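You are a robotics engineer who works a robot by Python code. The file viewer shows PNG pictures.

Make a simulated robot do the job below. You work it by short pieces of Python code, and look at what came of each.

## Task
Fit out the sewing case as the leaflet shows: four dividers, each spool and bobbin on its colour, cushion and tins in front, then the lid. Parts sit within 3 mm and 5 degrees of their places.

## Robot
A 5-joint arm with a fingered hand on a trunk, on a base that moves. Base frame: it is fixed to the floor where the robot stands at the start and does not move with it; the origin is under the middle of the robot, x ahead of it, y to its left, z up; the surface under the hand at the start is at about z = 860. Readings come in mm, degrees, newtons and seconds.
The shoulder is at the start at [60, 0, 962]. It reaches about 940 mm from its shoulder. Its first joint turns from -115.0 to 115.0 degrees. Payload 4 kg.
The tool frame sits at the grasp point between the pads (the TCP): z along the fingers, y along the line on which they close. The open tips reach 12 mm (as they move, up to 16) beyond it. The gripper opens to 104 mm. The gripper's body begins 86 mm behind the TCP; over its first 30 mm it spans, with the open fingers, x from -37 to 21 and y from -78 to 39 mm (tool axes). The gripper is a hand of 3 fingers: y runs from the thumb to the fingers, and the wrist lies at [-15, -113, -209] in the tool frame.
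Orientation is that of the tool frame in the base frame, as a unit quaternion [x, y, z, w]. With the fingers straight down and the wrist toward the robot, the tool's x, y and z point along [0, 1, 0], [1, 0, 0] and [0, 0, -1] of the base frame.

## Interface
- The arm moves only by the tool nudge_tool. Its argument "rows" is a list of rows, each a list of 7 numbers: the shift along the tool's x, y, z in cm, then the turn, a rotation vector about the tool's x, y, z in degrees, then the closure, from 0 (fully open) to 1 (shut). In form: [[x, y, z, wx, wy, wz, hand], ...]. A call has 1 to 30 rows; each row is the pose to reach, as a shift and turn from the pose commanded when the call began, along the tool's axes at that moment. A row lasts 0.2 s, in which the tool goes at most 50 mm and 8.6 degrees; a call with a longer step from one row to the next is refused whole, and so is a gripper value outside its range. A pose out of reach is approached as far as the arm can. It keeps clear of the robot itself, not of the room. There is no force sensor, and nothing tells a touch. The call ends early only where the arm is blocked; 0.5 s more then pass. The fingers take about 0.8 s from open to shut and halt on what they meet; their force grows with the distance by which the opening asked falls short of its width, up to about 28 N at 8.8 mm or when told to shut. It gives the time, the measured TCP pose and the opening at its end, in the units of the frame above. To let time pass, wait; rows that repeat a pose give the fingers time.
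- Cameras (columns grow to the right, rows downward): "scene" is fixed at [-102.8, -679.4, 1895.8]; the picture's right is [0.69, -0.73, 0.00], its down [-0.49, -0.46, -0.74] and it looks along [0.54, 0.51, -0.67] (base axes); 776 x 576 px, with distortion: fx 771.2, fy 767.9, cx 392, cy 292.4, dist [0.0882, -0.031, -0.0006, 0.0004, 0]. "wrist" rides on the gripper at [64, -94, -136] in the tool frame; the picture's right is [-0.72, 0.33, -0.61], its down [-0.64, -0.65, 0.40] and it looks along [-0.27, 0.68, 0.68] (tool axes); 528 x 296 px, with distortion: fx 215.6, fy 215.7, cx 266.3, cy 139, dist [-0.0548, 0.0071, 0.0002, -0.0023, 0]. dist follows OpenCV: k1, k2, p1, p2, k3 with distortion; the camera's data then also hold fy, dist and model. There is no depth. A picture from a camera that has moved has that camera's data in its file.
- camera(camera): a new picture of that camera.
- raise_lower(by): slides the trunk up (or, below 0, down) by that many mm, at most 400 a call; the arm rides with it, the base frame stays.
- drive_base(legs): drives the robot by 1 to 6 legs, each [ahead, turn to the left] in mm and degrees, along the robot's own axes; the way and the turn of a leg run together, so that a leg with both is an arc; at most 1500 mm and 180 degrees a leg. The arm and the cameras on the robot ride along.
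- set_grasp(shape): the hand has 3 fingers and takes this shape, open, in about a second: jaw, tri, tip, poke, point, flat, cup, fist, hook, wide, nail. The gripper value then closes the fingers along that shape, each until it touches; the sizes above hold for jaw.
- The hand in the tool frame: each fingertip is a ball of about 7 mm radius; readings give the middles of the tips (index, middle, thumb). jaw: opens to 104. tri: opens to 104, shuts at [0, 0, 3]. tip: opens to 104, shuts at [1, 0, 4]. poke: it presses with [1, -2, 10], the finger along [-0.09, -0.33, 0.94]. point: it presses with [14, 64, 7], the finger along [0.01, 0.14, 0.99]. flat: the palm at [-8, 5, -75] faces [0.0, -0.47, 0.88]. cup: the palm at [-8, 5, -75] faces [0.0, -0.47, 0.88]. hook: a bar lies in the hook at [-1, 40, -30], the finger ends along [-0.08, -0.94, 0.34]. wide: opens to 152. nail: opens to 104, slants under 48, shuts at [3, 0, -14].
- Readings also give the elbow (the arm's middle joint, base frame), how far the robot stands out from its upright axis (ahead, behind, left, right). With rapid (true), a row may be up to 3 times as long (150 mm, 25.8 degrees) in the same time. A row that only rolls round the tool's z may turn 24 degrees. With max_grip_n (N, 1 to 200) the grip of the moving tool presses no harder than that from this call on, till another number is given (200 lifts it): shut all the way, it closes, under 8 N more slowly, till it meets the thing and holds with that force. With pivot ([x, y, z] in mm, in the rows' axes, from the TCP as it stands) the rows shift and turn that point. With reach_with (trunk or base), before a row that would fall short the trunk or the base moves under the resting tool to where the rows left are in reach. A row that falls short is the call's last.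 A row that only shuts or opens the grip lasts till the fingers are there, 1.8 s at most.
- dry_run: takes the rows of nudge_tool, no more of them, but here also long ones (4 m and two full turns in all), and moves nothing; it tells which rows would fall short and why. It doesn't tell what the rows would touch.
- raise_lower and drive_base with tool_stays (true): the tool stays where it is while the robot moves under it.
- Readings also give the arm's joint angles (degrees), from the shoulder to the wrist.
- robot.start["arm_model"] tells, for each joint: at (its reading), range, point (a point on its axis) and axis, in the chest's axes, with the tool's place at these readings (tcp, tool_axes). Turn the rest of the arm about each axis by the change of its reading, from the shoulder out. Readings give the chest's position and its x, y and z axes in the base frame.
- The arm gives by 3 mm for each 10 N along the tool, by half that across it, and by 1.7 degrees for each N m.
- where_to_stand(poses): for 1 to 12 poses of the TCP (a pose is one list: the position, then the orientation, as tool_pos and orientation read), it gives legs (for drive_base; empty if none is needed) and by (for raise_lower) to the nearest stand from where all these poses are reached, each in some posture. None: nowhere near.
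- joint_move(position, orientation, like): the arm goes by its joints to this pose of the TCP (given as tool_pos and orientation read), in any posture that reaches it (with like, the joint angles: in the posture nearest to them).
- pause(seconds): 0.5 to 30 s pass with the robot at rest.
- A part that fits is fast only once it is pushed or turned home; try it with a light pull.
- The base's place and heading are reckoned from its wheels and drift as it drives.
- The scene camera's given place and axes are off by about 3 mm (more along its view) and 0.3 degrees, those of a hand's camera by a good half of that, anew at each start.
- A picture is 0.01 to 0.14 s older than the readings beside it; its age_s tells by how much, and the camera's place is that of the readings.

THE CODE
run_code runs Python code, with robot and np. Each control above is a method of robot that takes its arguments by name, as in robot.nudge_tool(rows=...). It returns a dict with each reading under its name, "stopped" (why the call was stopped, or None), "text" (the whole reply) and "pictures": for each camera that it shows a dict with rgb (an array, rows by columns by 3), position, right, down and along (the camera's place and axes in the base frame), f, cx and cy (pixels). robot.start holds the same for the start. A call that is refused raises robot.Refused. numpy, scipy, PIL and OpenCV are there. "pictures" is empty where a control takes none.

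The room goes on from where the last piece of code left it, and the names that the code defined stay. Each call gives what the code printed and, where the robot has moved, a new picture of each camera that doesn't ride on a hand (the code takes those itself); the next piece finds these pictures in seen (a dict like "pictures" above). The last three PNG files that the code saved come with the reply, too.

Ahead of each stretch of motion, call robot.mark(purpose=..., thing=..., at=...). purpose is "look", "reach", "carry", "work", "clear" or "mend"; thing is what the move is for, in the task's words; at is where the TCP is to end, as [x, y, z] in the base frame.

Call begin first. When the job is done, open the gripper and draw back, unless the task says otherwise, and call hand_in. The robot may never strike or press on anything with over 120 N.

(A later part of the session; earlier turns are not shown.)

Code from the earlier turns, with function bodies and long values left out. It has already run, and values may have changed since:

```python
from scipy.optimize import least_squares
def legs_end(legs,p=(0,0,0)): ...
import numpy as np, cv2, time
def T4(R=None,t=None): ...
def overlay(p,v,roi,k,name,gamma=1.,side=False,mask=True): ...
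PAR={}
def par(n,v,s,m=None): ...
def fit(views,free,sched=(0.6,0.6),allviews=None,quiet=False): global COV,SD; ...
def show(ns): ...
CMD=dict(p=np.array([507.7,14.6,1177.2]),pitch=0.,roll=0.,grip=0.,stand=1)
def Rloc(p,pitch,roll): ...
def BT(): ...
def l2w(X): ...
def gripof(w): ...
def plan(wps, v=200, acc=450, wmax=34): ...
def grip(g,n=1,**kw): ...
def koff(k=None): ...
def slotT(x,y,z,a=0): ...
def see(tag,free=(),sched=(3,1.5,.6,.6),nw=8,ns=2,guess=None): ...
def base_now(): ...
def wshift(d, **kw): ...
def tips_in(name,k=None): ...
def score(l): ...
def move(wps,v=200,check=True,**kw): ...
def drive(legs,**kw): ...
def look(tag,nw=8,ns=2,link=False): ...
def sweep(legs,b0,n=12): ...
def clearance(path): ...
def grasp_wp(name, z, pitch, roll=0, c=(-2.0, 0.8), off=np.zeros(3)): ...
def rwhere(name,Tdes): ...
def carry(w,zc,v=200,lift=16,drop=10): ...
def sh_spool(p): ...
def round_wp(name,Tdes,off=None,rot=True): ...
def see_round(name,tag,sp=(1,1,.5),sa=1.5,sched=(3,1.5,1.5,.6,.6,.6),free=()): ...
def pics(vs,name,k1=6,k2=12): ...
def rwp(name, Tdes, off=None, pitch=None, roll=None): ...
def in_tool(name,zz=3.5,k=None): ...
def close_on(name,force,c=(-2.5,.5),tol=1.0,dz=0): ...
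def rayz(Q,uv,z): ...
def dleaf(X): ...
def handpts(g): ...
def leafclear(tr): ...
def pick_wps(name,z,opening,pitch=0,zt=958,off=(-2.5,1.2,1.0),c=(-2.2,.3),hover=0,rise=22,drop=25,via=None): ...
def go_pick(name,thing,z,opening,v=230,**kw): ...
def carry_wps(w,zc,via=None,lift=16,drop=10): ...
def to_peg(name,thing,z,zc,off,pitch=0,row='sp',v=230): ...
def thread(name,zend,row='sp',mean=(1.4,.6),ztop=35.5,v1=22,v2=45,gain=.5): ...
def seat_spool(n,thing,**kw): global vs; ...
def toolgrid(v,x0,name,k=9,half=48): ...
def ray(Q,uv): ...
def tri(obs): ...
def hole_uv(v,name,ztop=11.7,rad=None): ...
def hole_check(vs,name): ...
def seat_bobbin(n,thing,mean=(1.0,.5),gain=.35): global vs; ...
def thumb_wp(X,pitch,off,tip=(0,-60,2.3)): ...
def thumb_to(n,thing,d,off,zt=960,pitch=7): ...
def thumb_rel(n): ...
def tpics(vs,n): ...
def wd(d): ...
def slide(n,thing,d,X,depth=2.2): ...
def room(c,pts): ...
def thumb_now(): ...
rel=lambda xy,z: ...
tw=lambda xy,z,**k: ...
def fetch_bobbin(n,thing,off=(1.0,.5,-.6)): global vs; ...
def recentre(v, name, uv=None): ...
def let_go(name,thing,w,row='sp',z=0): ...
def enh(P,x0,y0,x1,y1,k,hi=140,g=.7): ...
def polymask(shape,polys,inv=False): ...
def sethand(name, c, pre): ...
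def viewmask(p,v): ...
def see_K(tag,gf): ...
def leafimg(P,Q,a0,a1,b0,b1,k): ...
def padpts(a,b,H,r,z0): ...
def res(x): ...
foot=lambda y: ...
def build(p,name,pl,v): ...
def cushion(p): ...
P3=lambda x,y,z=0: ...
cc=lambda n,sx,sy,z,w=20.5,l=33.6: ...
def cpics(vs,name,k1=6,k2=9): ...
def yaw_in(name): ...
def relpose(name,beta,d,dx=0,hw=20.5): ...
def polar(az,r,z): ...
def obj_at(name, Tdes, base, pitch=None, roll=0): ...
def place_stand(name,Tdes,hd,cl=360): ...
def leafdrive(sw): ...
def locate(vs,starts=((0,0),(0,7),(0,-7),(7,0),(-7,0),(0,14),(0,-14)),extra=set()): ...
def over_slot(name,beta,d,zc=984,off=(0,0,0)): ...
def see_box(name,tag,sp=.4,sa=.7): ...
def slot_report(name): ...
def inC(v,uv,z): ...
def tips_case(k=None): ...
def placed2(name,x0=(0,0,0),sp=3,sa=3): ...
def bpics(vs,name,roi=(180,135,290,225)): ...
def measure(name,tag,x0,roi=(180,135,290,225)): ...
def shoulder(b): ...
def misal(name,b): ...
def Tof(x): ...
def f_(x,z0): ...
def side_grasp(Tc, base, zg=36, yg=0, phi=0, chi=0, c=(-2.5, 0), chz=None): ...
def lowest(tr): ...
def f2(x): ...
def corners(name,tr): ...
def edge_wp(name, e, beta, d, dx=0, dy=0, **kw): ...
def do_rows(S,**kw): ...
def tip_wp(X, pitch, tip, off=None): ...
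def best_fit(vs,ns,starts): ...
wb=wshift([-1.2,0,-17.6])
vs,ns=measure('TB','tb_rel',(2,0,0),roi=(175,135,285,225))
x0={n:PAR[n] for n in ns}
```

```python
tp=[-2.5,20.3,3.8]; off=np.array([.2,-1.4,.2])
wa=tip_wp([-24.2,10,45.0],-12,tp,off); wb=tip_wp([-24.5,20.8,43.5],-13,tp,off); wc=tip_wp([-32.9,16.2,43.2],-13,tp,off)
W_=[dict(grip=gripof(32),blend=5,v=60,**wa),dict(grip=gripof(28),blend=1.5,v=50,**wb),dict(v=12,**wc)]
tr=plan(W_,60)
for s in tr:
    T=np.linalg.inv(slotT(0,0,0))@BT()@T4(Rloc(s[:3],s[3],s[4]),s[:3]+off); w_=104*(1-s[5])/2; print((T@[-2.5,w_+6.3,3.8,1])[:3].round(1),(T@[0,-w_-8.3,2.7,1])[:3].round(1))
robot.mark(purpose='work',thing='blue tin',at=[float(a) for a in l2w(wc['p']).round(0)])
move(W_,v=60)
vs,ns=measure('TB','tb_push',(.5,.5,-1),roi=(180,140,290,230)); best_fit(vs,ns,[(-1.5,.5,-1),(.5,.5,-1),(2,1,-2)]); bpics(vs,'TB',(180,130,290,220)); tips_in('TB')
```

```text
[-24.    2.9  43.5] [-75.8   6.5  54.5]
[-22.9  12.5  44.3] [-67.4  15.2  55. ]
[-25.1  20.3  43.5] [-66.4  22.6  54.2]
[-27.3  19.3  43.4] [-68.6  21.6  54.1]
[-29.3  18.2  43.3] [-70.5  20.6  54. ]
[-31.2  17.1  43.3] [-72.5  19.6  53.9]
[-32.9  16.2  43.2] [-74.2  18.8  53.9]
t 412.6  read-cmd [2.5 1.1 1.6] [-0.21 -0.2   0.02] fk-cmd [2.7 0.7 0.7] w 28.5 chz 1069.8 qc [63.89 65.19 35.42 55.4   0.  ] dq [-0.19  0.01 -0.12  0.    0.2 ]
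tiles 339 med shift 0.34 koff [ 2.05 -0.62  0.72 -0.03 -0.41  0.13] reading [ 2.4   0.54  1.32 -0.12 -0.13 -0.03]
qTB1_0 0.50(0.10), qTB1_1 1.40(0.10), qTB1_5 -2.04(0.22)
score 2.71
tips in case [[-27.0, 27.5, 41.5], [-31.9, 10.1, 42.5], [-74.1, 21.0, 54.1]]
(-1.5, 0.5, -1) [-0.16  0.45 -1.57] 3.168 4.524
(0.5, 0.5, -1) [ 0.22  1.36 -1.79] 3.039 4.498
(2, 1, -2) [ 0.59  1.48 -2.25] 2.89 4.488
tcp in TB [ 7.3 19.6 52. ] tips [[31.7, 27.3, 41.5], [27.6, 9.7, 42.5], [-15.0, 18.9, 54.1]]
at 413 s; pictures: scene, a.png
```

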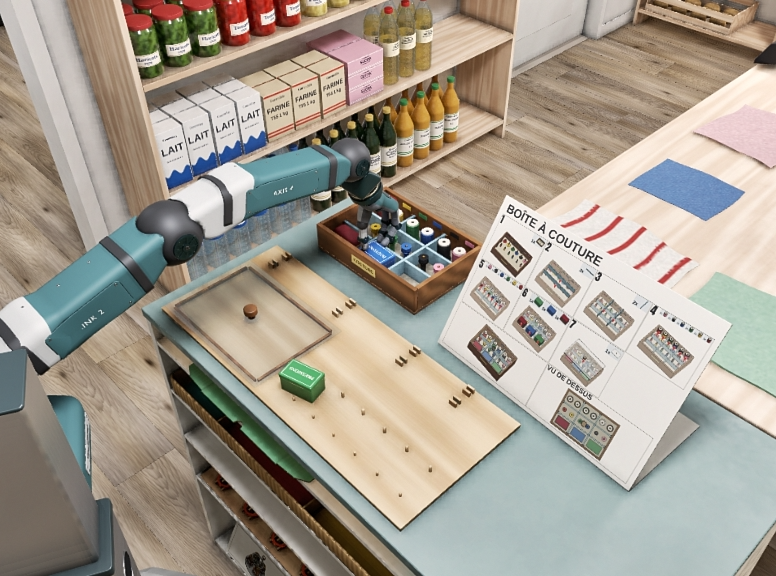

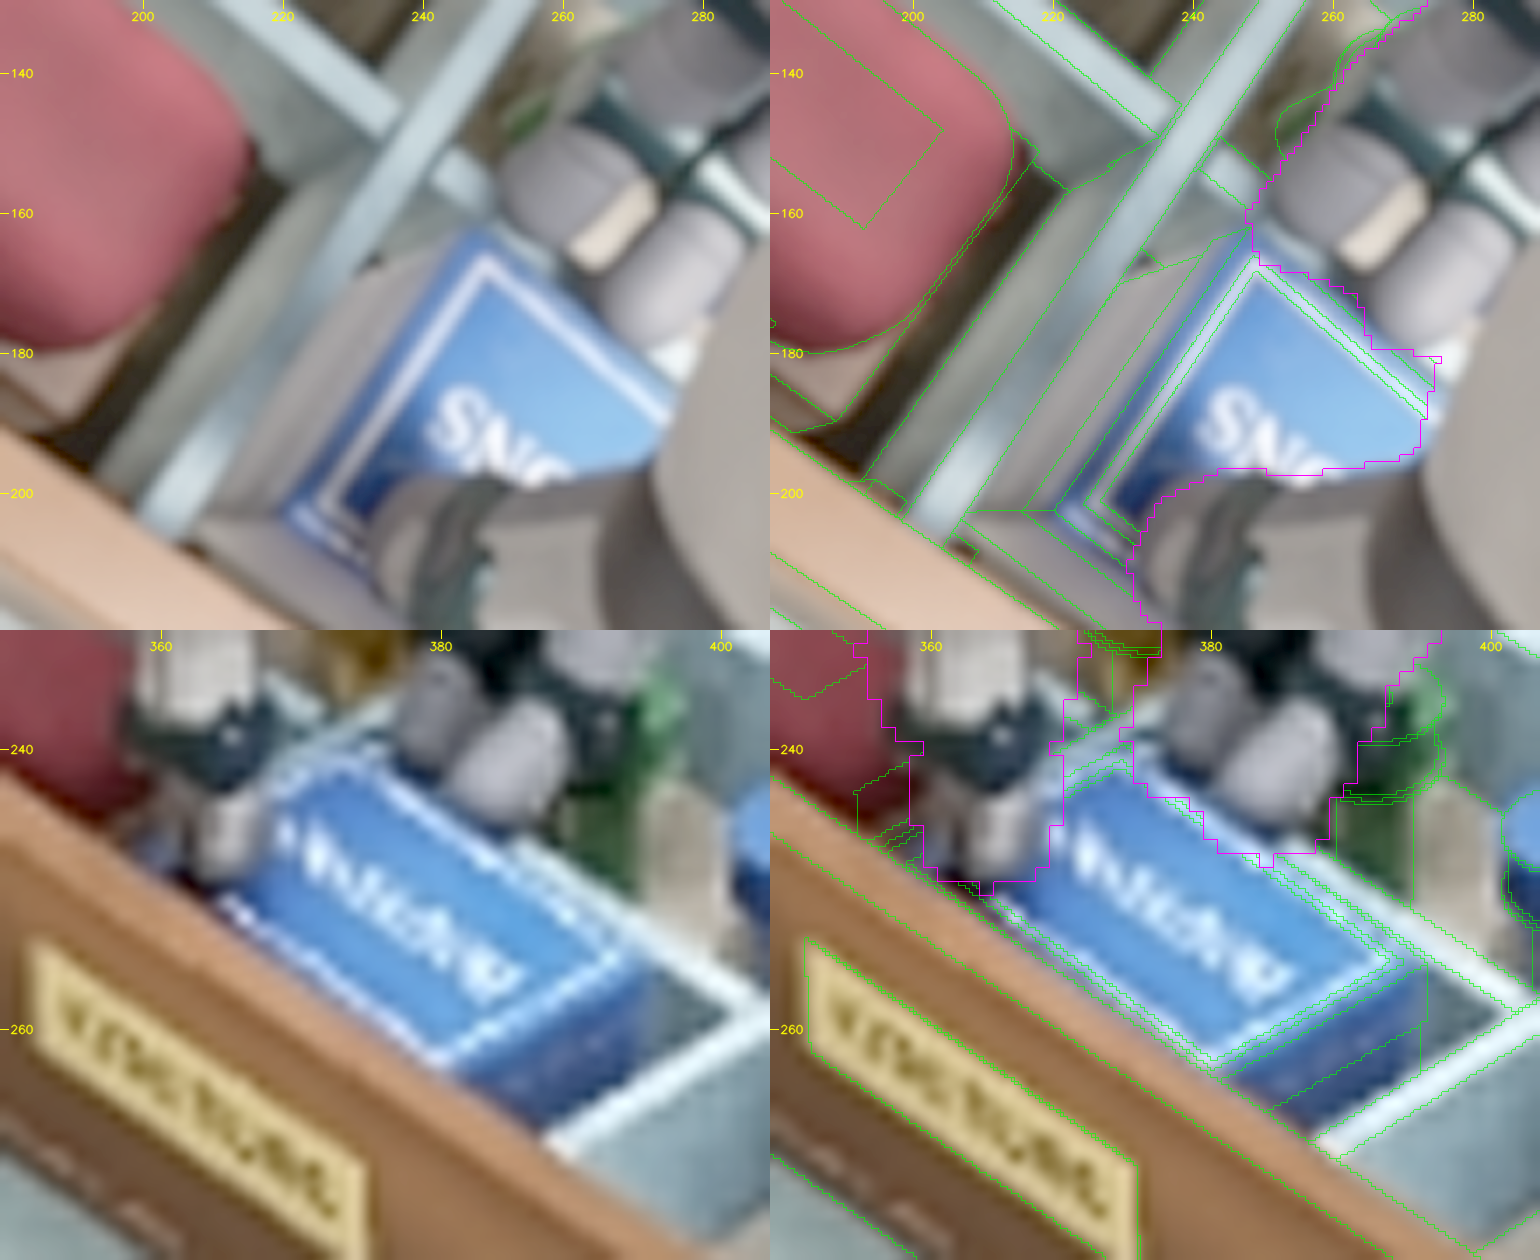

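```python
W_=[wshift([4,0,2.5],v=25,blend=2),wshift([4,-2,38],v=120,grip=gripof(36),pitch=-10)]
robot.mark(purpose='clear',thing='blue tin',at=[float(a) for a in l2w(W_[-1]['p']).round(0)])
move(W_,v=100)
vs,ns=measure('TB','tb_done',(.5,1.4,-2),roi=(170,150,280,240)); best_fit(vs,ns,[(-1.5,1,-1),(.5,1.4,-2),(2,1.5,-2)]); bpics(vs,'TB',(170,150,280,240))
b0=base_now(); print(b0,PAR['TGx'],PAR['TGy'],PAR['TGa'])
for t in (20,25,30):
  for L1 in (-40,-80,-150):
    L=least_squares(lambda x:[misal('TG',legs_end([[L1,t],[x[0],0]],b0))[0]],[-160.]).x[0]; lg=[[L1,t],[round(L),0]]
    b=legs_end(lg,b0); print(lg,b.round(1),shoulder(b).round(1),np.round(misal('TG',b),1),clearance(sweep(lg,b0)).min().round(1),'q1',round(PAR['TGa']-b[2]))
```

```text
t 413.8  read-cmd [ 1.3 -1.2  1. ] [ 0.11  0.09 -0.04] fk-cmd [ 1.2 -0.9  2.4] w 34.7 chz 1069.8 qc [64.05 61.05 37.74 54.21 -0.  ] dq [-0.05  0.65 -1.64  1.09 -0.1 ]
tiles 309 med shift 0.27 koff [-0.13 -1.35  0.97 -0.02 -0.12  0.13] reading [ 1.01 -0.99  2.09  0.13  0.09  0.11]
qTB2_0 -0.57(0.08), qTB2_1 1.87(0.12), qTB2_5 -0.91(0.20)
score 2.72
tips in case [[-24.5, 22.6, 82.3], [-24.4, 4.7, 81.9], [-74.5, 17.5, 91.6]]
(-1.5, 1, -1) [-0.59  1.88 -0.92] 2.867 4.24
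(0.5, 1.4, -2) [-0.59  1.89 -0.91] 2.869 4.239
(2, 1.5, -2) [ 0.29  1.86 -2.13] 3.37 4.274
[-10.0000777  160.79343926  60.37406268] 432.57531385395623 35.88460497292999 11.551404508358605
[[-40, 20], [-250, 0]] [ -65.2 -123.2   80.4] [-55.1 -64. ] [  0.  497.8] 362.4 q1 -69
[[-80, 20], [-213, 0]] [ -72.4 -124.2   80.4] [-62.3 -65. ] [ -0.  505.1] 364.0 q1 -69
[[-150, 20], [-149, 0]] [ -85.  -126.7   80.4] [-75.  -67.5] [ -0. 518.] 366.7 q1 -69
[[-40, 25], [-243, 0]] [ -41.3 -119.3   85.4] [-36.4 -59.5] [-1.000e-01  4.786e+02] 362.4 q1 -74
[[-80, 25], [-207, 0]] [ -50.1 -121.4   85.4] [-45.2 -61.6] [ -0.  487.6] 364.0 q1 -74
[[-150, 25], [-144, 0]] [ -65.4 -125.    85.4] [-60.6 -65.1] [  0.  503.4] 366.7 q1 -74
[[-40, 30], [-239, 0]] [ -18.4 -116.5   90.4] [-18.8 -56.5] [  0.  460.7] 354.0 q1 -79
[[-80, 30], [-203, 0]] [ -28.6 -118.7   90.4] [-29.  -58.7] [  0.  471.2] 363.9 q1 -79
[[-150, 30], [-139, 0]] [ -46.5 -121.7   90.4] [-46.9 -61.7] [ -0.  489.3] 366.6 q1 -79
at 414 s; pictures: scene, a.png
```

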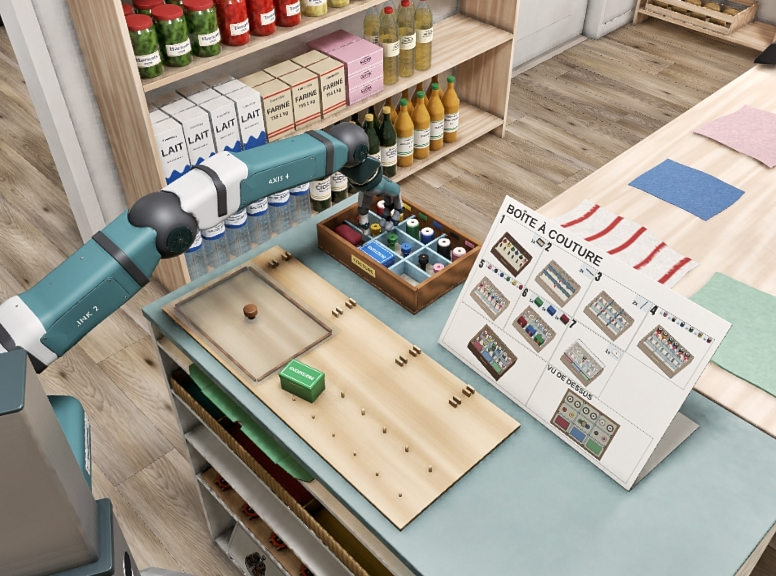

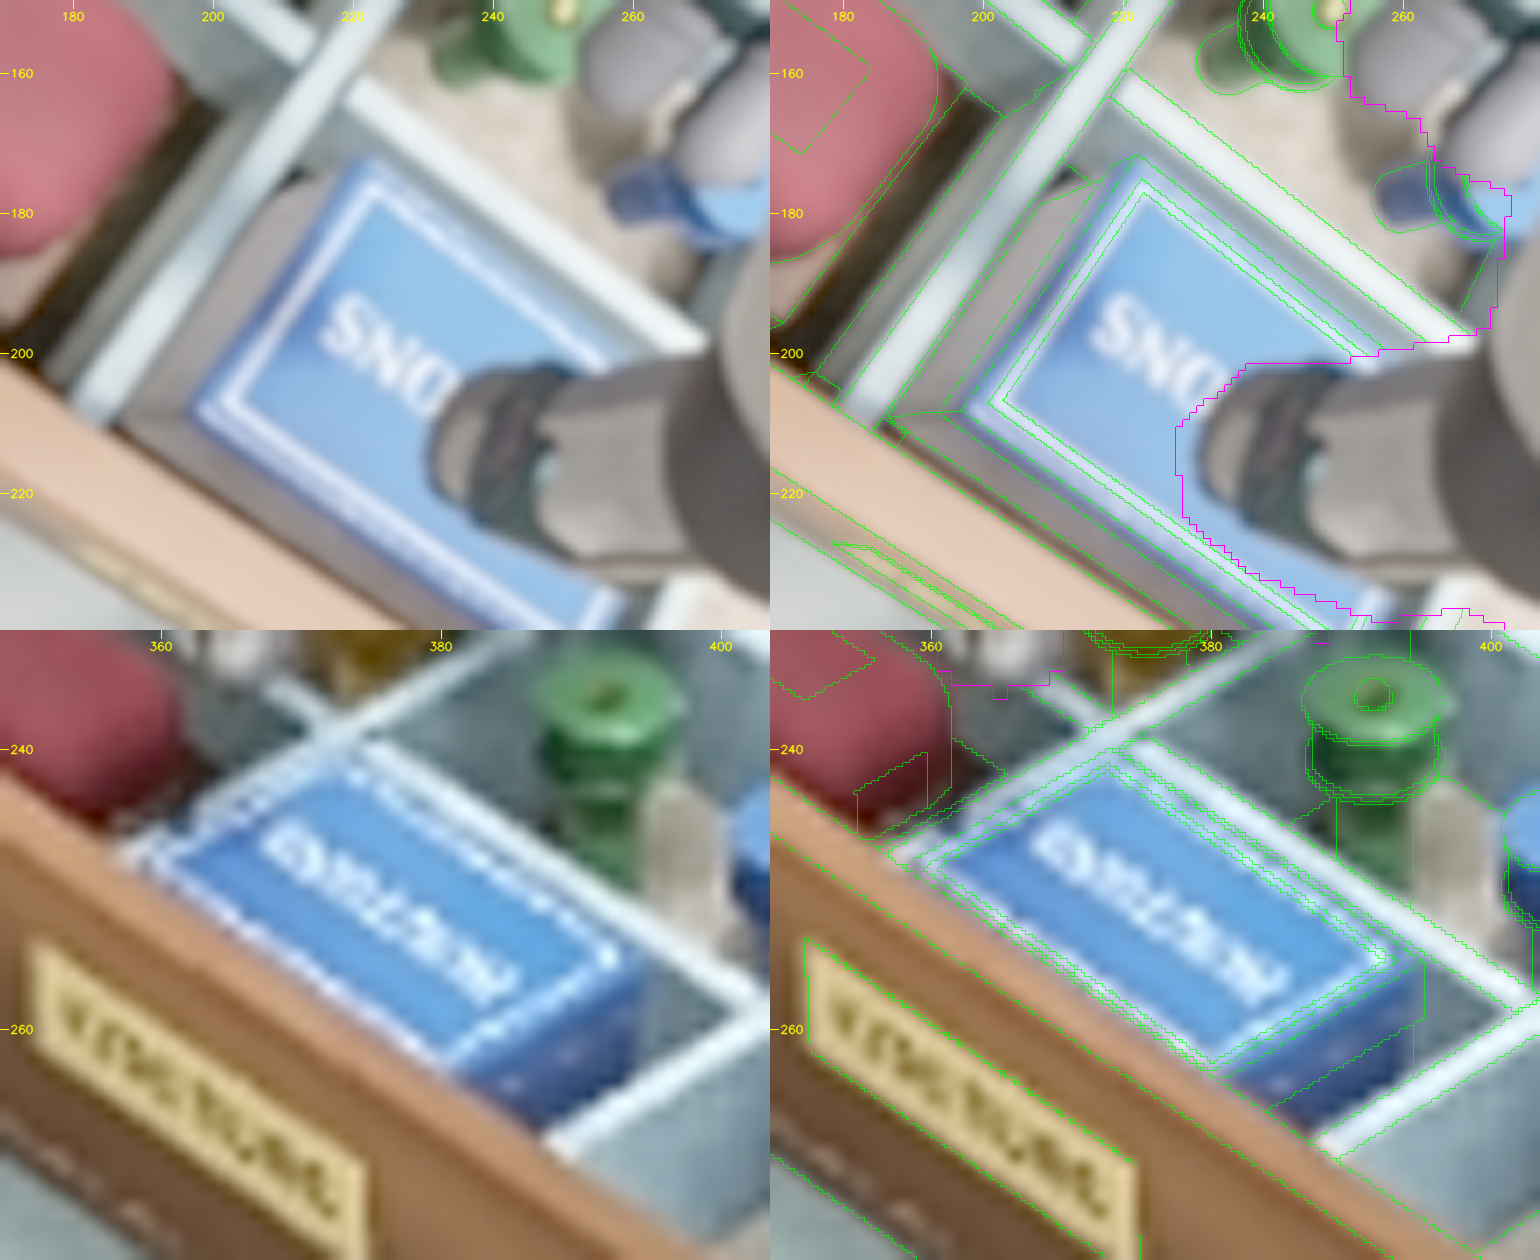

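```python
ns_TB=ns
legs=[[-150,20],[-149,0]]
b1=legs_end(legs,b0); mis,rr=misal('TG',b1); az=PAR['TGa']-b1[2]
p_end=polar(az,rr-2,950)
W_=[dict(p=CMD['p']+(p_end-CMD['p'])*.35+[0,0,6],pitch=-6,grip=gripof(45),blend=100),dict(p=p_end,pitch=1.0,roll=0.0,grip=gripof(60))]
tr=plan(W_,220); print('leaflet',leafclear(tr),len(tr),l2w(p_end)); lowest(tr[::2])
robot.mark(purpose='reach',thing='green tin',at=[433.,36.,911.])
move(W_,v=220)
ld=leafdrive(sweep(legs,base_now())); print('leafdrive',ld); assert ld>50
drive(legs)
vs=look('tg_stand',8,4); k=vs[0]['k']
for i in range(6): par('k%d_%d'%(k,i),0,.7 if i<3 else .1)
locate(vs,extra={'TGx','TGy','TGa'}); print(misal('TG',base_now())); show(['TGx','TGy','TGa'])
overlay(PAR,vs[0],(0,0,400,296),3,'a.png',gamma=.8)
```

```text
leaflet 203.16268969823057 9 [530.07048435 137.13645713 950.        ]
[-57.  15.  90.] [-9.6  0.   0.6] low [-33.   4.  82.] 75
[-117.    0.   90.] [-6.7  0.   0.6] low [-89. -11.  84.] 77
[-196.  -19.   87.] [-3.   0.   0.5] low [-164.  -32.   83.] 76
[-260.  -35.   83.] [-0.   0.   0.4] low [-225.  -49.   79.] 72
[-282.  -40.   81.] [1.  0.  0.4] low [-319.  -36.   78.] 71
t 416.0  read-cmd [ 1.7 -1.3 -0.2] [-0.09 -0.13 -0.17] fk-cmd [ 1.5 -1.3 -0.2] w 60.1 chz 1069.8 qc [ 70.49  15.4  120.75   5.85  -0.  ] dq [-0.09  0.2  -0.15 -0.25  0.1 ]
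leafdrive 232.25247249383995
stand 20 odometry [ -82.29 -127.52   80.64] asked [ -85.04 -126.68   80.37]
sync: shift [ 2.37  1.05 -1.44] off-plane [ 0.03 -0.09  0.07] err 0.29
t 418.7  read-cmd [-0.1  1.   0.9] [ 0.05 -0.01  0.03] fk-cmd [-0.9 -2.2  2.1] w 60.1 chz 1071.3 qc [7.0410e+01 1.5710e+01 1.2093e+02 5.3400e+00 3.0000e-02] dq [-0.01 -0.01 -0.43  0.46  0.07]
(0, 0) [80.7, -83.6, -129.2] 2.99
base [ -83.7 -130.2   80.7] koff [-0.02  0.01  1.24  0.08 -0.07  0.  ] score 2.83
(np.float64(0.20336461600600764), np.float64(517.5578738781434))
TGx 432.35(0.09), TGy 35.93(0.12), TGa 11.72(0.25)
at 419 s; pictures: scene, a.png
```

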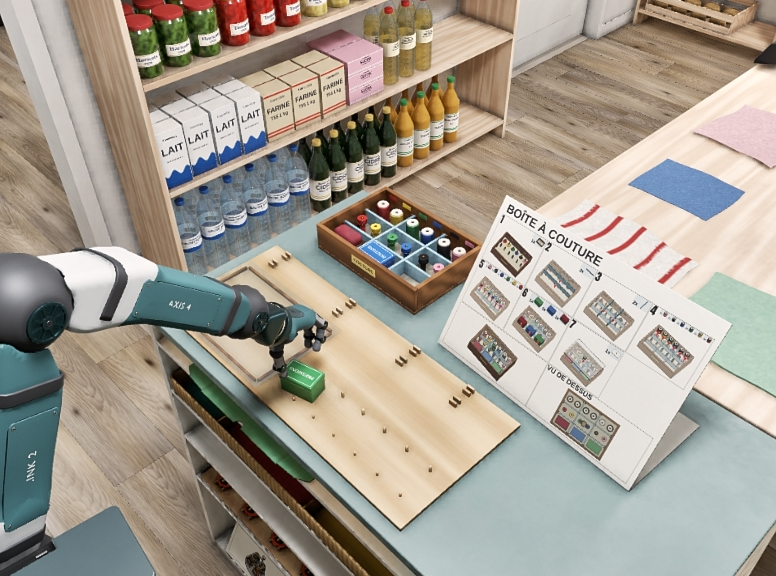

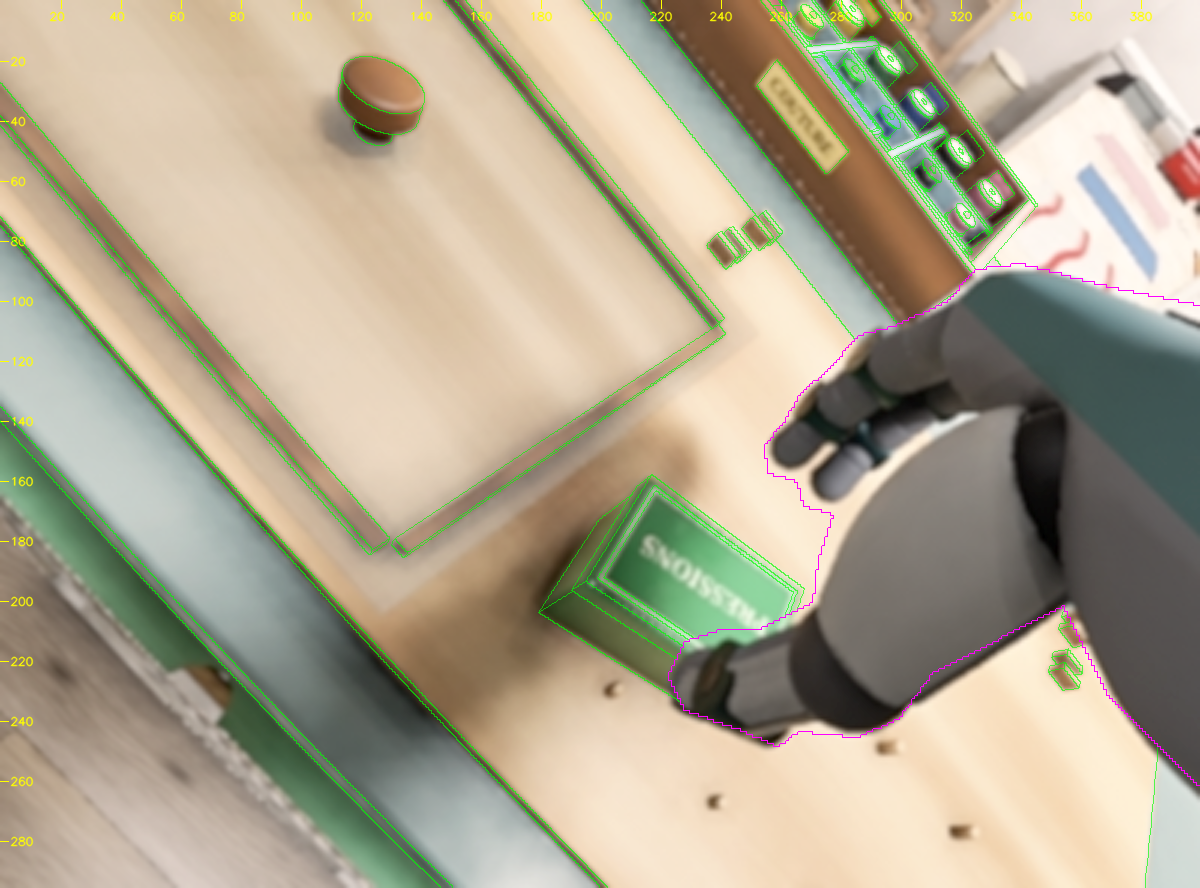

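```python
w=grasp_wp('TG',38.4,1.0,c=(-1.5,.3),off=np.array([0,-.3,1.2]))
robot.mark(purpose='reach',thing='green tin',at=[float(a) for a in l2w(w['p']).round(0)])
move([dict(p=w['p']+[0,0,18],pitch=1.0,roll=0,blend=14),dict(v=70,**w)],v=110)
vs=see('tg_pre',{'TGx','TGy','TGa'}); c_,h_=in_tool('TG'); yaw_in('TG'); tips_in('TG')
assert 36.5<h_<39.8 and abs(c_[0]+1.5)<2.5 and abs(c_[1]-.3)<2.5
gf=close_on('TG',10,c=(-1.5,.3),tol=1.6)
vs=see('tg_grip',gf,(3,1.5,.6,.6)); print(np.round([PAR[n] for n in sorted(gf)],2),score(vs[0]['lin'])); tips_in('TG'); yaw_in('TG'); cpics(vs,'TG')
Td=relpose('TG',11,6,dx=-1); b0=base_now()
o_=least_squares(lambda x:[obj_at('TG',Td,legs_end([[x[0],x[1]]],b0))[1][2]*10,clearance(sweep([[x[0],x[1]]],b0))[-1]-361],[200,-20],diff_step=1e-3); legs=[[round(o_.x[0]),round(o_.x[1])]]
b1=legs_end(legs,b0); print(legs,b1.round(1),obj_at('TG',Td,b1),clearance(sweep(legs,b0)).min())
```

```text
t 420.5  read-cmd [ 0.1 -0.3 -0.1] [-0.06 -0.   -0.14] fk-cmd [-1.1 -2.6  1.7] w 60.1 chz 1071.3 qc [ 70.27  20.69 121.96  -0.65  -0.  ] dq [ 0.23  0.01 -0.36  0.25  0.  ]
tiles 240 med shift 0.37 koff [ 0.31  0.16  0.82  0.11  0.14 -0.19] reading [-0.83 -1.54  1.11 -0.1  -0.03 -0.2 ]
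TG axis at tips (tool x,y) [-1.95  0.65] height of tips on it 38.0 dir [-0.09  0.86]
yaw in hand 1.5
tcp in TG [-0.7  2.  41.5] tips [[35.6, 6.9, 38.2], [36.0, -10.0, 37.7], [-38.6, 3.0, 38.1]]
TG axis at tips (tool x,y) [-1.95  0.65] height of tips on it 38.0 dir [-0.09  0.86]
t 422.2  read-cmd [ 0.1 -0.2 -0.4] [-0.07 -0.   -0.14] fk-cmd [-1.1 -2.6  1.7] w 37.6 chz 1071.3 qc [ 70.27  20.69 121.96  -0.65  -0.  ] dq [ 0.23  0.01 -0.36  0.25  0.  ]
[[6.0, 24.4, 3.8], [-10.9, 24.5, 2.7], [0.0, -28.4, 2.0]]
tiles 239 med shift 0.34 koff [ 0.35  0.19  0.55  0.12  0.14 -0.19] reading [-0.81 -1.5   0.97 -0.1  -0.02 -0.2 ]
[-0.94  0.15  0.08  0.15 -0.68  0.03] 2.810979632103666
tcp in TG [ 0.8  1.9 41.4] tips [[25.3, 7.3, 37.7], [25.0, -9.6, 38.9], [-27.6, 2.7, 39.3]]
yaw in hand 1.5
[[214, -19]] [-15.1  71.4  61.7] ({'p': array([ 368.1264872 , -677.68774285,  919.60933176]), 'pitch': np.float64(-10.828567199676167), 'roll': 0}, array([ 5.51835202e-01,  1.48195665e-05, -3.07733920e-03]), np.float64(676.722430126293)) 361.0392570519559
at 422 s; pictures: scene, a.png
```

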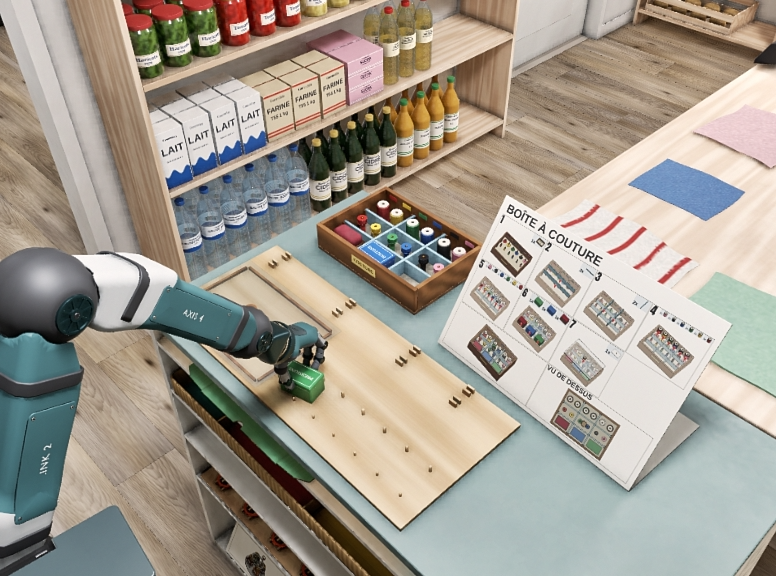

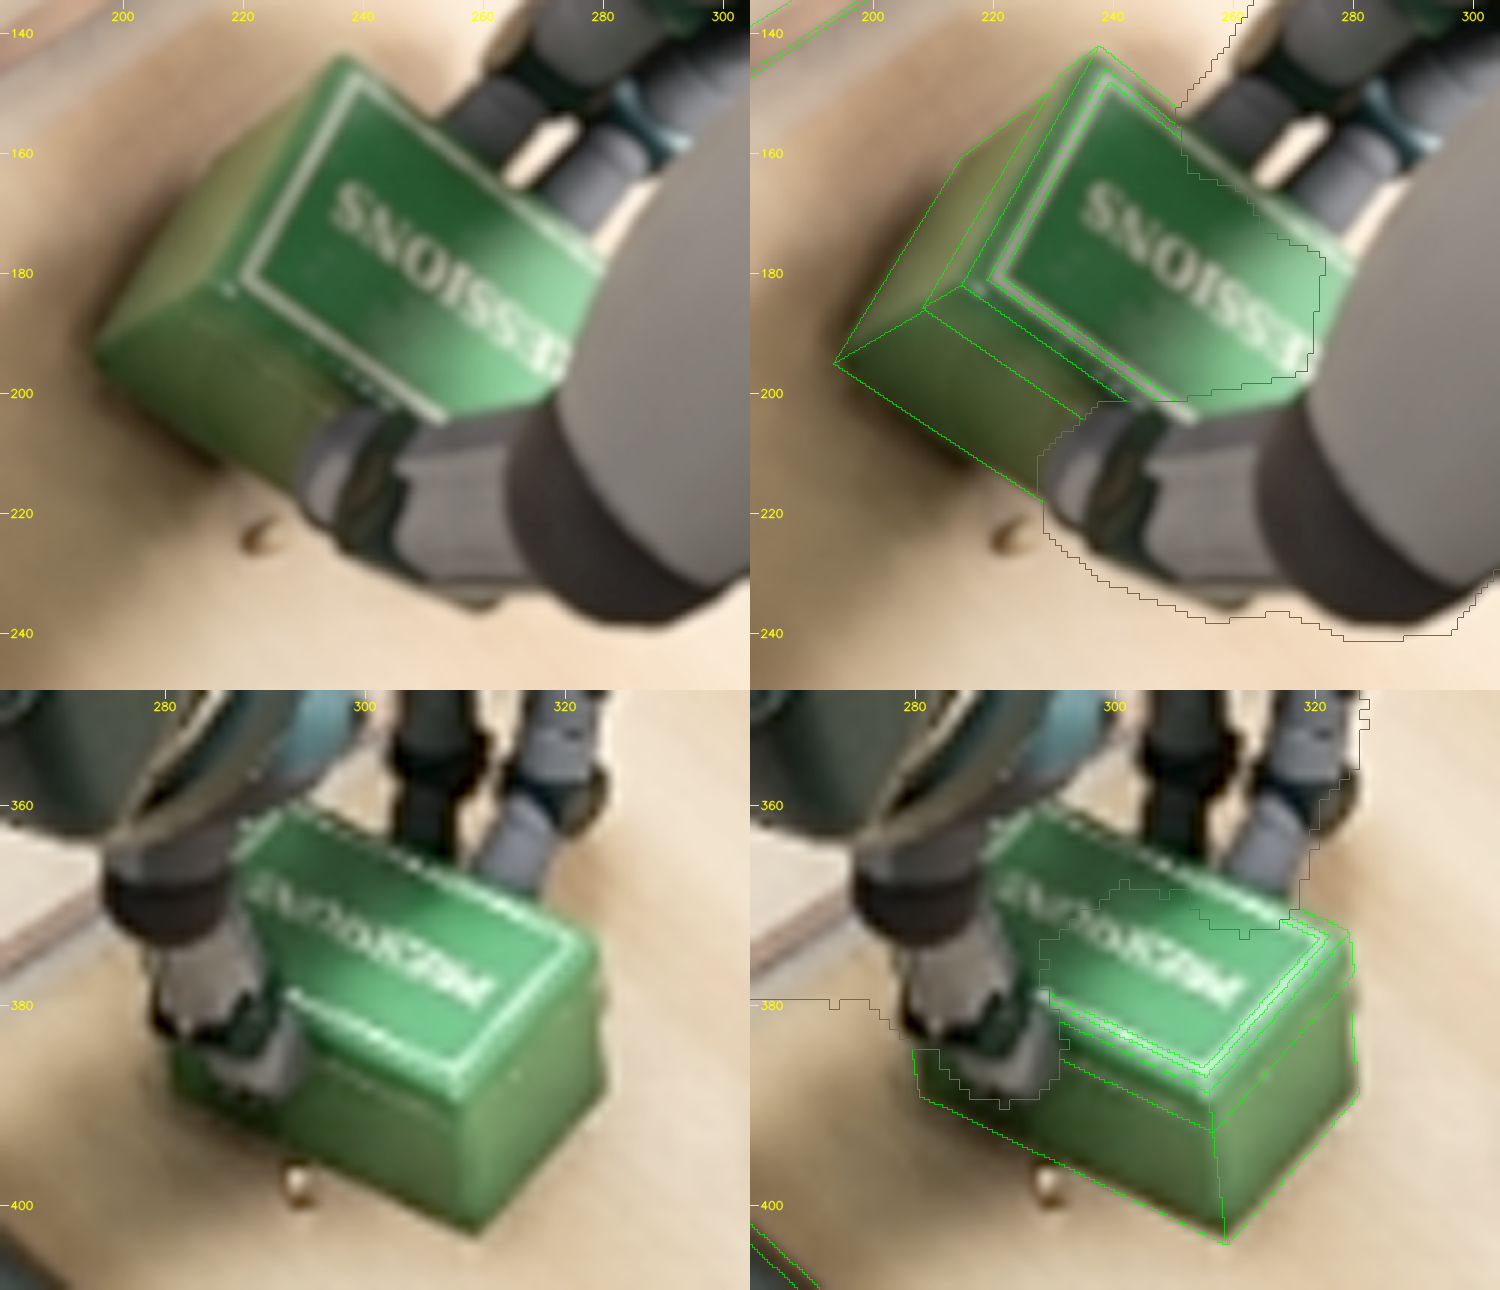

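```python
robot.mark(purpose='carry',thing='green tin',at=[755.,72.,919.])
a0=np.degrees(np.arctan2(CMD['p'][1],CMD['p'][0]-60)); print(a0)
W_=[dict(p=CMD['p']+[0,0,40],blend=25,v=120),dict(p=polar(a0+1,560,982),pitch=-3)]
tr=plan(W_,200); print(leafclear(tr)); move(W_,v=200)
vs=see_box('TG','tg_lift',sp=.6,sa=1.2); tips_in('TG')
o_=least_squares(lambda x:[obj_at('TG',Td,legs_end([[x[0],x[1]]],b0))[1][2]*10,clearance(sweep([[x[0],x[1]]],b0))[-1]-361],[200,-20],diff_step=1e-3); legs=[[round(o_.x[0]),round(o_.x[1])]]; print(legs)
ld=leafdrive(sweep(legs,base_now())); print(ld); assert ld>45
drive(legs)
vs=look('tg_stand2',8,4); k=vs[0]['k']
for i in range(6): par('k%d_%d'%(k,i),0,.7 if i<3 else .1)
locate(vs); print(obj_at('TG',Td,base_now()))
overlay(PAR,vs[0],(0,0,400,296),3,'a.png',gamma=.8)
```

```text
-68.607486711931
243.95783300760704
t 423.7  read-cmd [-1.   1.5 -0.9] [-0.37  0.16  0.05] fk-cmd [-1.5 -0.5  1.6] w 37.1 chz 1071.3 qc [ 69.14  19.83 106.69  19.48  -0.  ] dq [ 0.16 -0.23  0.11 -0.08 -0.3 ]
tiles 238 med shift 0.28 koff [-0.8   0.56  0.92 -0.17  0.04  0.  ] reading [-1.85  0.42  0.67 -0.29  0.07  0.03]
in-hand change [ 0.05  0.61  0.52  0.64 -0.73 -0.25] score 2.80
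tcp in TG [ 1.2  1.8 40.9] tips [[25.7, 7.2, 36.8], [26.5, -9.8, 36.4], [-27.2, 2.4, 39.1]]
[[210, -20]]
150.1077683377258
stand 21 odometry [-14.24  69.19  60.51] asked [-14.71  66.97  60.71]
sync: shift [-1.84 -0.6  -0.12] off-plane [ 0.   -0.01  0.01] err 0.37
t 425.6  read-cmd [ 1.2 -1.3 -0.1] [ 0.05  0.04 -0.07] fk-cmd [-0.2 -1.1  0.7] w 37.1 chz 1070.4 qc [ 69.35  19.62 106.96  19.09  -0.28] dq [ 0.05  0.08 -0.26  0.21 -0.02]
(0, 0) [60.3, -12.9, 71.8] 2.84
base [-13.   71.8  60.3] koff [ 0.02  0.   -0.21 -0.05  0.03 -0.01] score 2.83
({'p': array([ 383.1148368 , -667.23165248,  918.99041854]), 'pitch': np.float64(-11.560907549899984), 'roll': 0}, array([ 1.21916673,  0.00323859, -0.30438853]), np.float64(676.6585109743228))
at 426 s; pictures: scene, a.png
```

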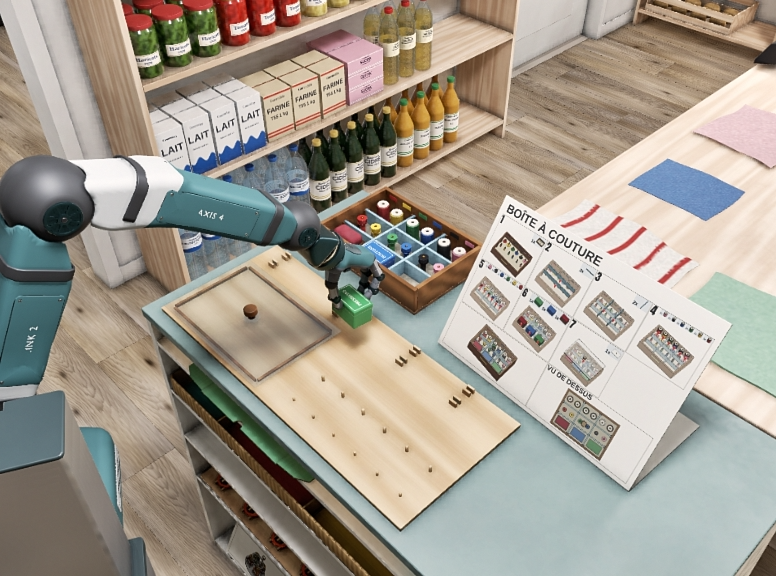

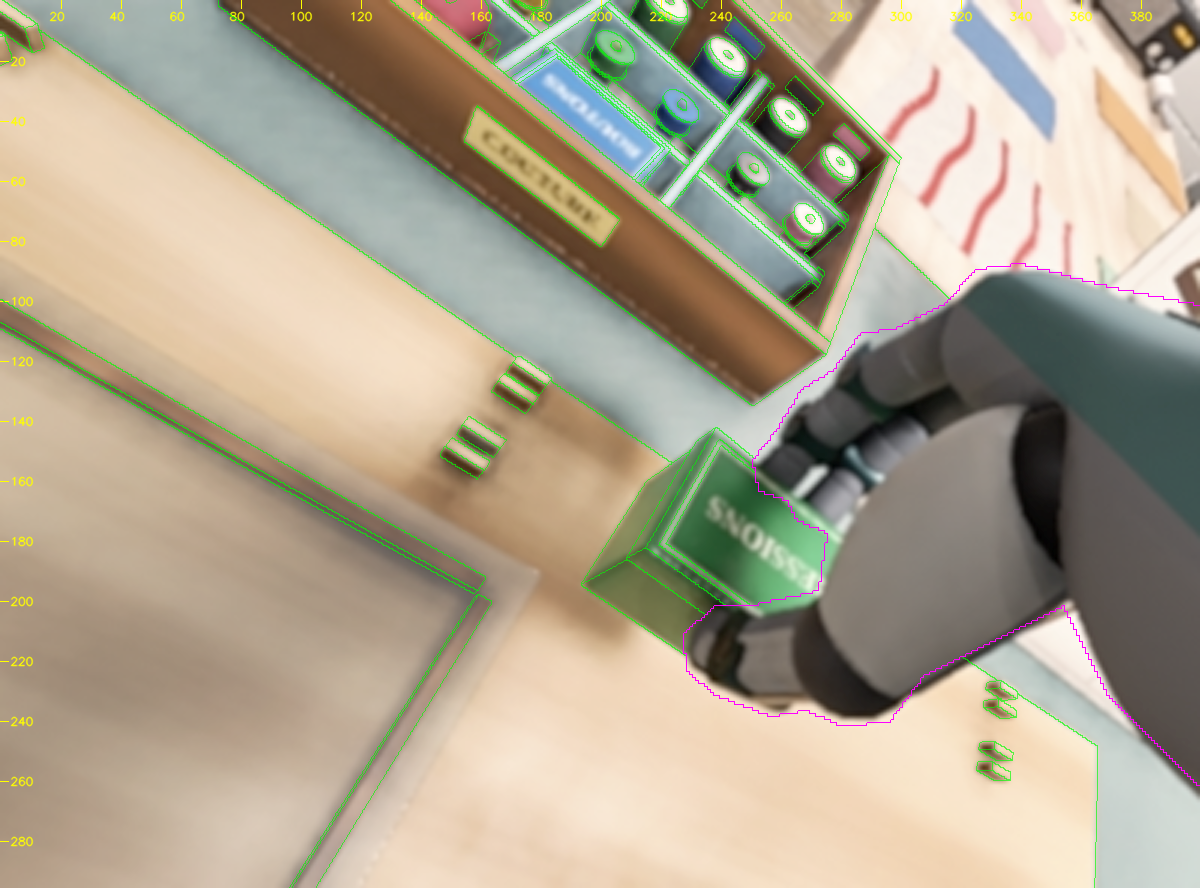

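```python
robot.mark(purpose='carry',thing='green tin',at=[755.,71.,919.])
over_slot('TG',11,25,off=(2.6,-.7,0))
vs=see_box('TG','tg_over'); e,ft=slot_report('TG'); cpics(vs,'TG')
f3={ns_TB[0],ns_TB[1],ns_TB[5]}; fit([vs[0]],f3,(.6,.6),allviews=[vs[0]],quiet=True); show(sorted(f3))
```

```text
[ 1.06  0.   -0.08] 680
leaflet 102
t 427.7  read-cmd [ 2.1  1.3 -0.4] [0.12 0.04 0.1 ] fk-cmd [1.7 1.5 0.8] w 37.2 chz 1070.4 qc [65.46 61.57 39.82 53.16 -0.25] dq [-0.16 -0.07 -0.02  0.24  0.05]
tiles 357 med shift 0.31 koff [ 0.89  0.96 -0.34 -0.06 -0.31  0.15] reading [1.64 1.23 0.49 0.08 0.01 0.07]
in-hand change [ 0.22  0.24 -0.05  0.34  0.01  0.05] score 2.76
TG far bottom edge rel. goal [-1.89 -0.38 24.6 ] rot [ 1.65 10.82 -0.14] tips in case [[-29.9, -84.7, 60.0], [-29.3, -101.7, 59.1], [-80.2, -89.5, 71.2]]
qTB2_0 -0.61(0.03), qTB2_1 2.05(0.04), qTB2_5 -0.89(0.08)
at 428 s; pictures: scene, a.png
```

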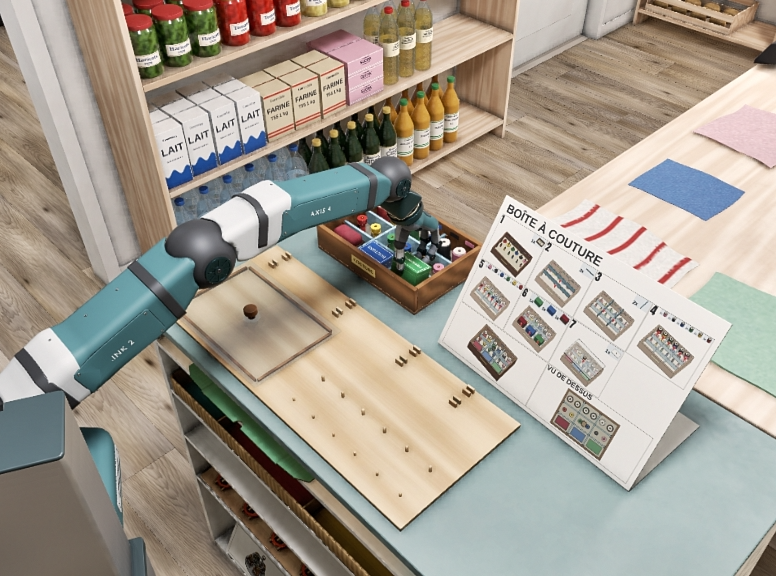

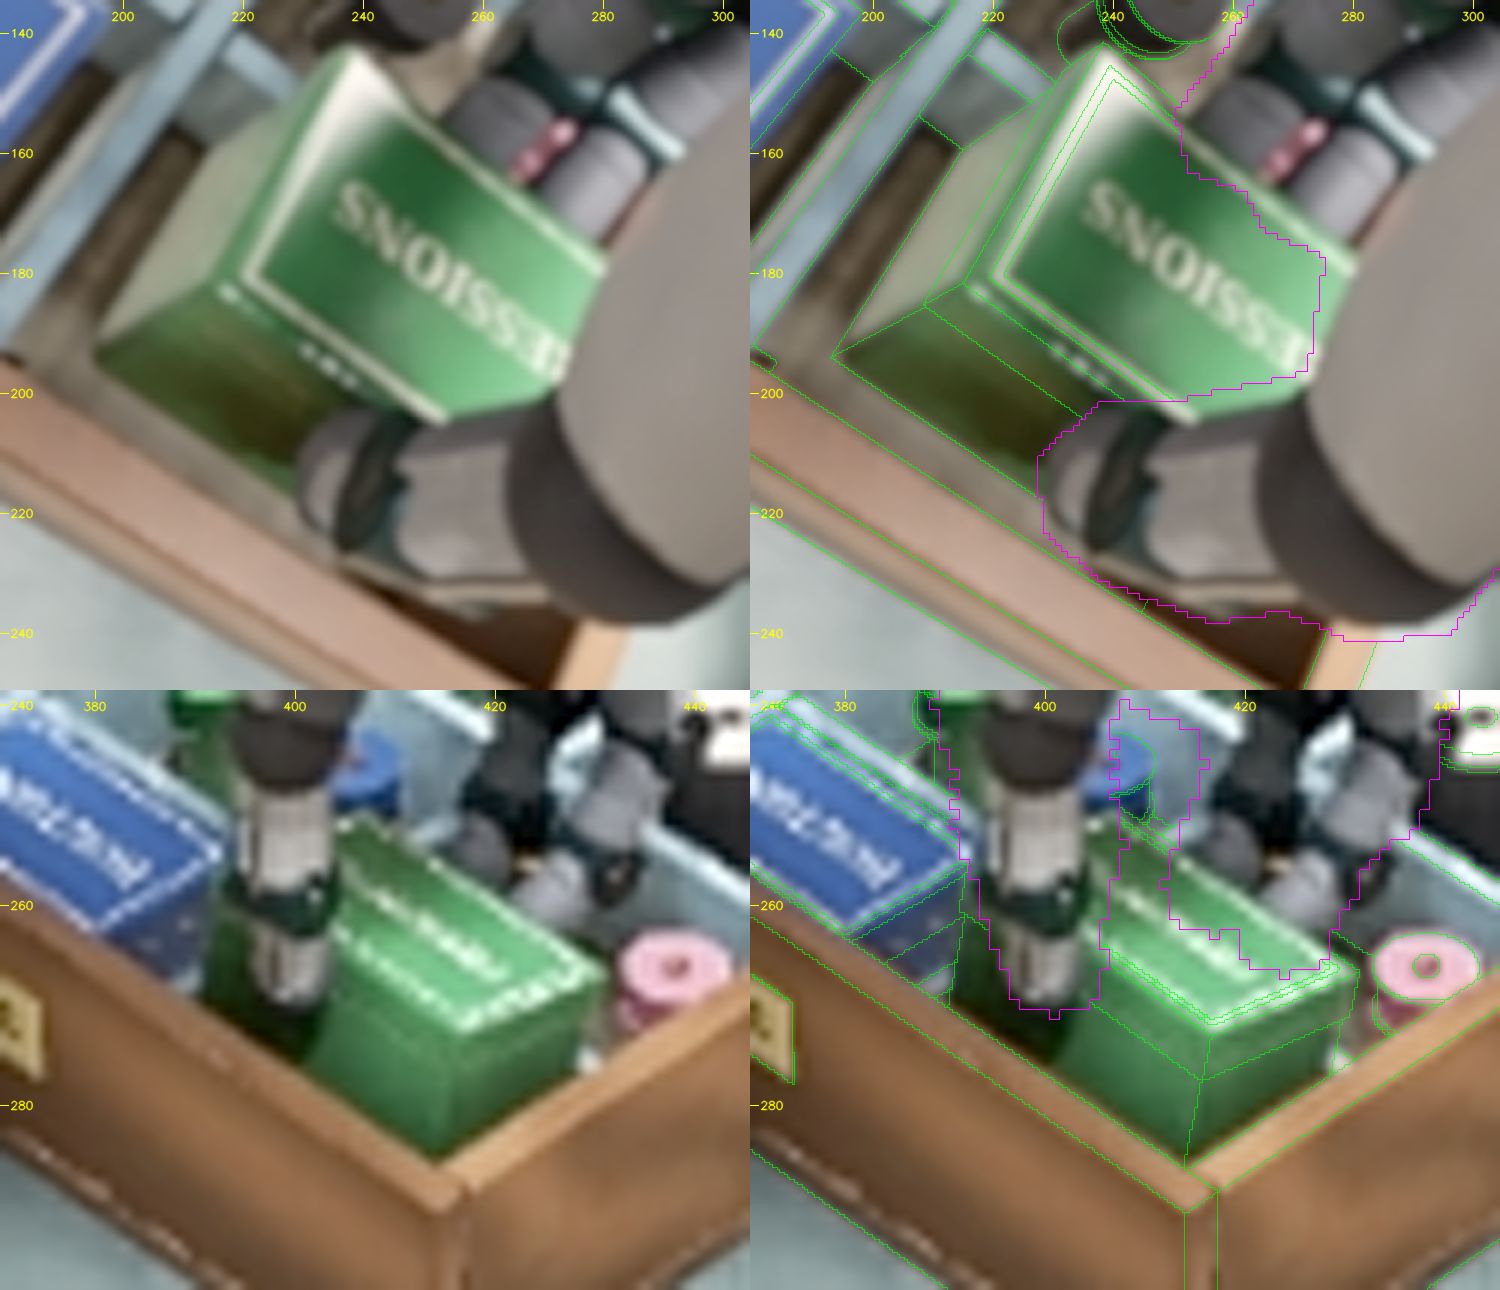

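```python
wb=wshift([.3,-1.8,-17.0]); robot.mark(purpose='carry',thing='green tin',at=[float(a) for a in l2w(wb['p']).round(0)])
move([wb],v=50)
vs=see_box('TG','tg_low'); e,ft=slot_report('TG')
assert e[2]<9.5 and abs(e[1]+2)<2 and -3.5<e[0]<1
robot.mark(purpose='clear',thing='green tin',at=[float(a) for a in l2w(CMD['p']).round(0)])
grip(gripof(44))
vs,ns=measure('TG','tg_rel',(3.5,0,-2),roi=(175,135,285,225)); best_fit(vs,ns,[(1.5,0,0),(4,0,-3),(4,0,2),(6,0,0),(3,-2,-1)]); bpics(vs,'TG',(175,135,285,225)); tips_in('TG')
```

```text
t 428.7  read-cmd [ 0.8 -1.  -0. ] [-0.09  0.11  0.25] fk-cmd [ 0.3 -0.6  0.8] w 37.2 chz 1070.5 qc [65.6  62.36 41.08 51.11 -0.25] dq [ 0.    0.24 -0.58  0.39 -0.15]
tiles 368 med shift 0.29 koff [-0.11 -0.56 -1.23 -0.17 -0.25  0.23] reading [ 0.45 -0.57  0.44  0.01  0.08  0.11]
in-hand change [ 0.15  0.15 -0.15  0.13 -0.26  0.33] score 2.76
TG far bottom edge rel. goal [-0.48 -3.56  6.65] rot [ 1.72 10.49  0.1 ] tips in case [[-28.7, -88.1, 42.1], [-28.1, -105.1, 41.3], [-80.0, -93.5, 53.2]]
t 429.5  read-cmd [ 1.1 -1.2  0.2] [-0.23  0.04  0.25] fk-cmd [ 0.6 -1.4  1.7] w 42.1 chz 1070.5 qc [65.6  62.36 41.08 51.11 -0.25] dq [ 0.    0.24 -0.68  0.29 -0.15]
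[[5.2, 27.4, 3.8], [-11.5, 28.3, 3.7], [-0.1, -29.4, 3.0]]
tiles 369 med shift 0.32 koff [ 0.06 -0.72 -1.01 -0.28 -0.26  0.2 ] reading [ 0.79 -1.08  0.99 -0.11  0.02  0.11]
qTG0_0 3.54(0.09), qTG0_1 -1.05(0.08), qTG0_5 -2.05(0.24)
score 2.8
tips in case [[-25.5, -88.9, 41.8], [-25.1, -105.6, 41.7], [-81.2, -92.8, 53.6]]
(1.5, 0, 0) [ 1.8  -0.36 -1.75] 3.273 4.009
(4, 0, -3) [ 3.64 -0.53 -1.78] 3.089 3.822
(4, 0, 2) [ 3.67 -0.57 -1.56] 3.096 3.82
(6, 0, 0) [ 5.56 -0.87  0.22] 3.436 3.949
(3, -2, -1) [ 3.53 -1.12 -1.95] 3.002 3.831
tcp in TG [ 5.1 -1.8 50.8] tips [[31.2, 3.7, 41.8], [32.2, -13.0, 41.7], [-24.3, -2.1, 53.6]]
at 430 s; pictures: scene, a.png
```

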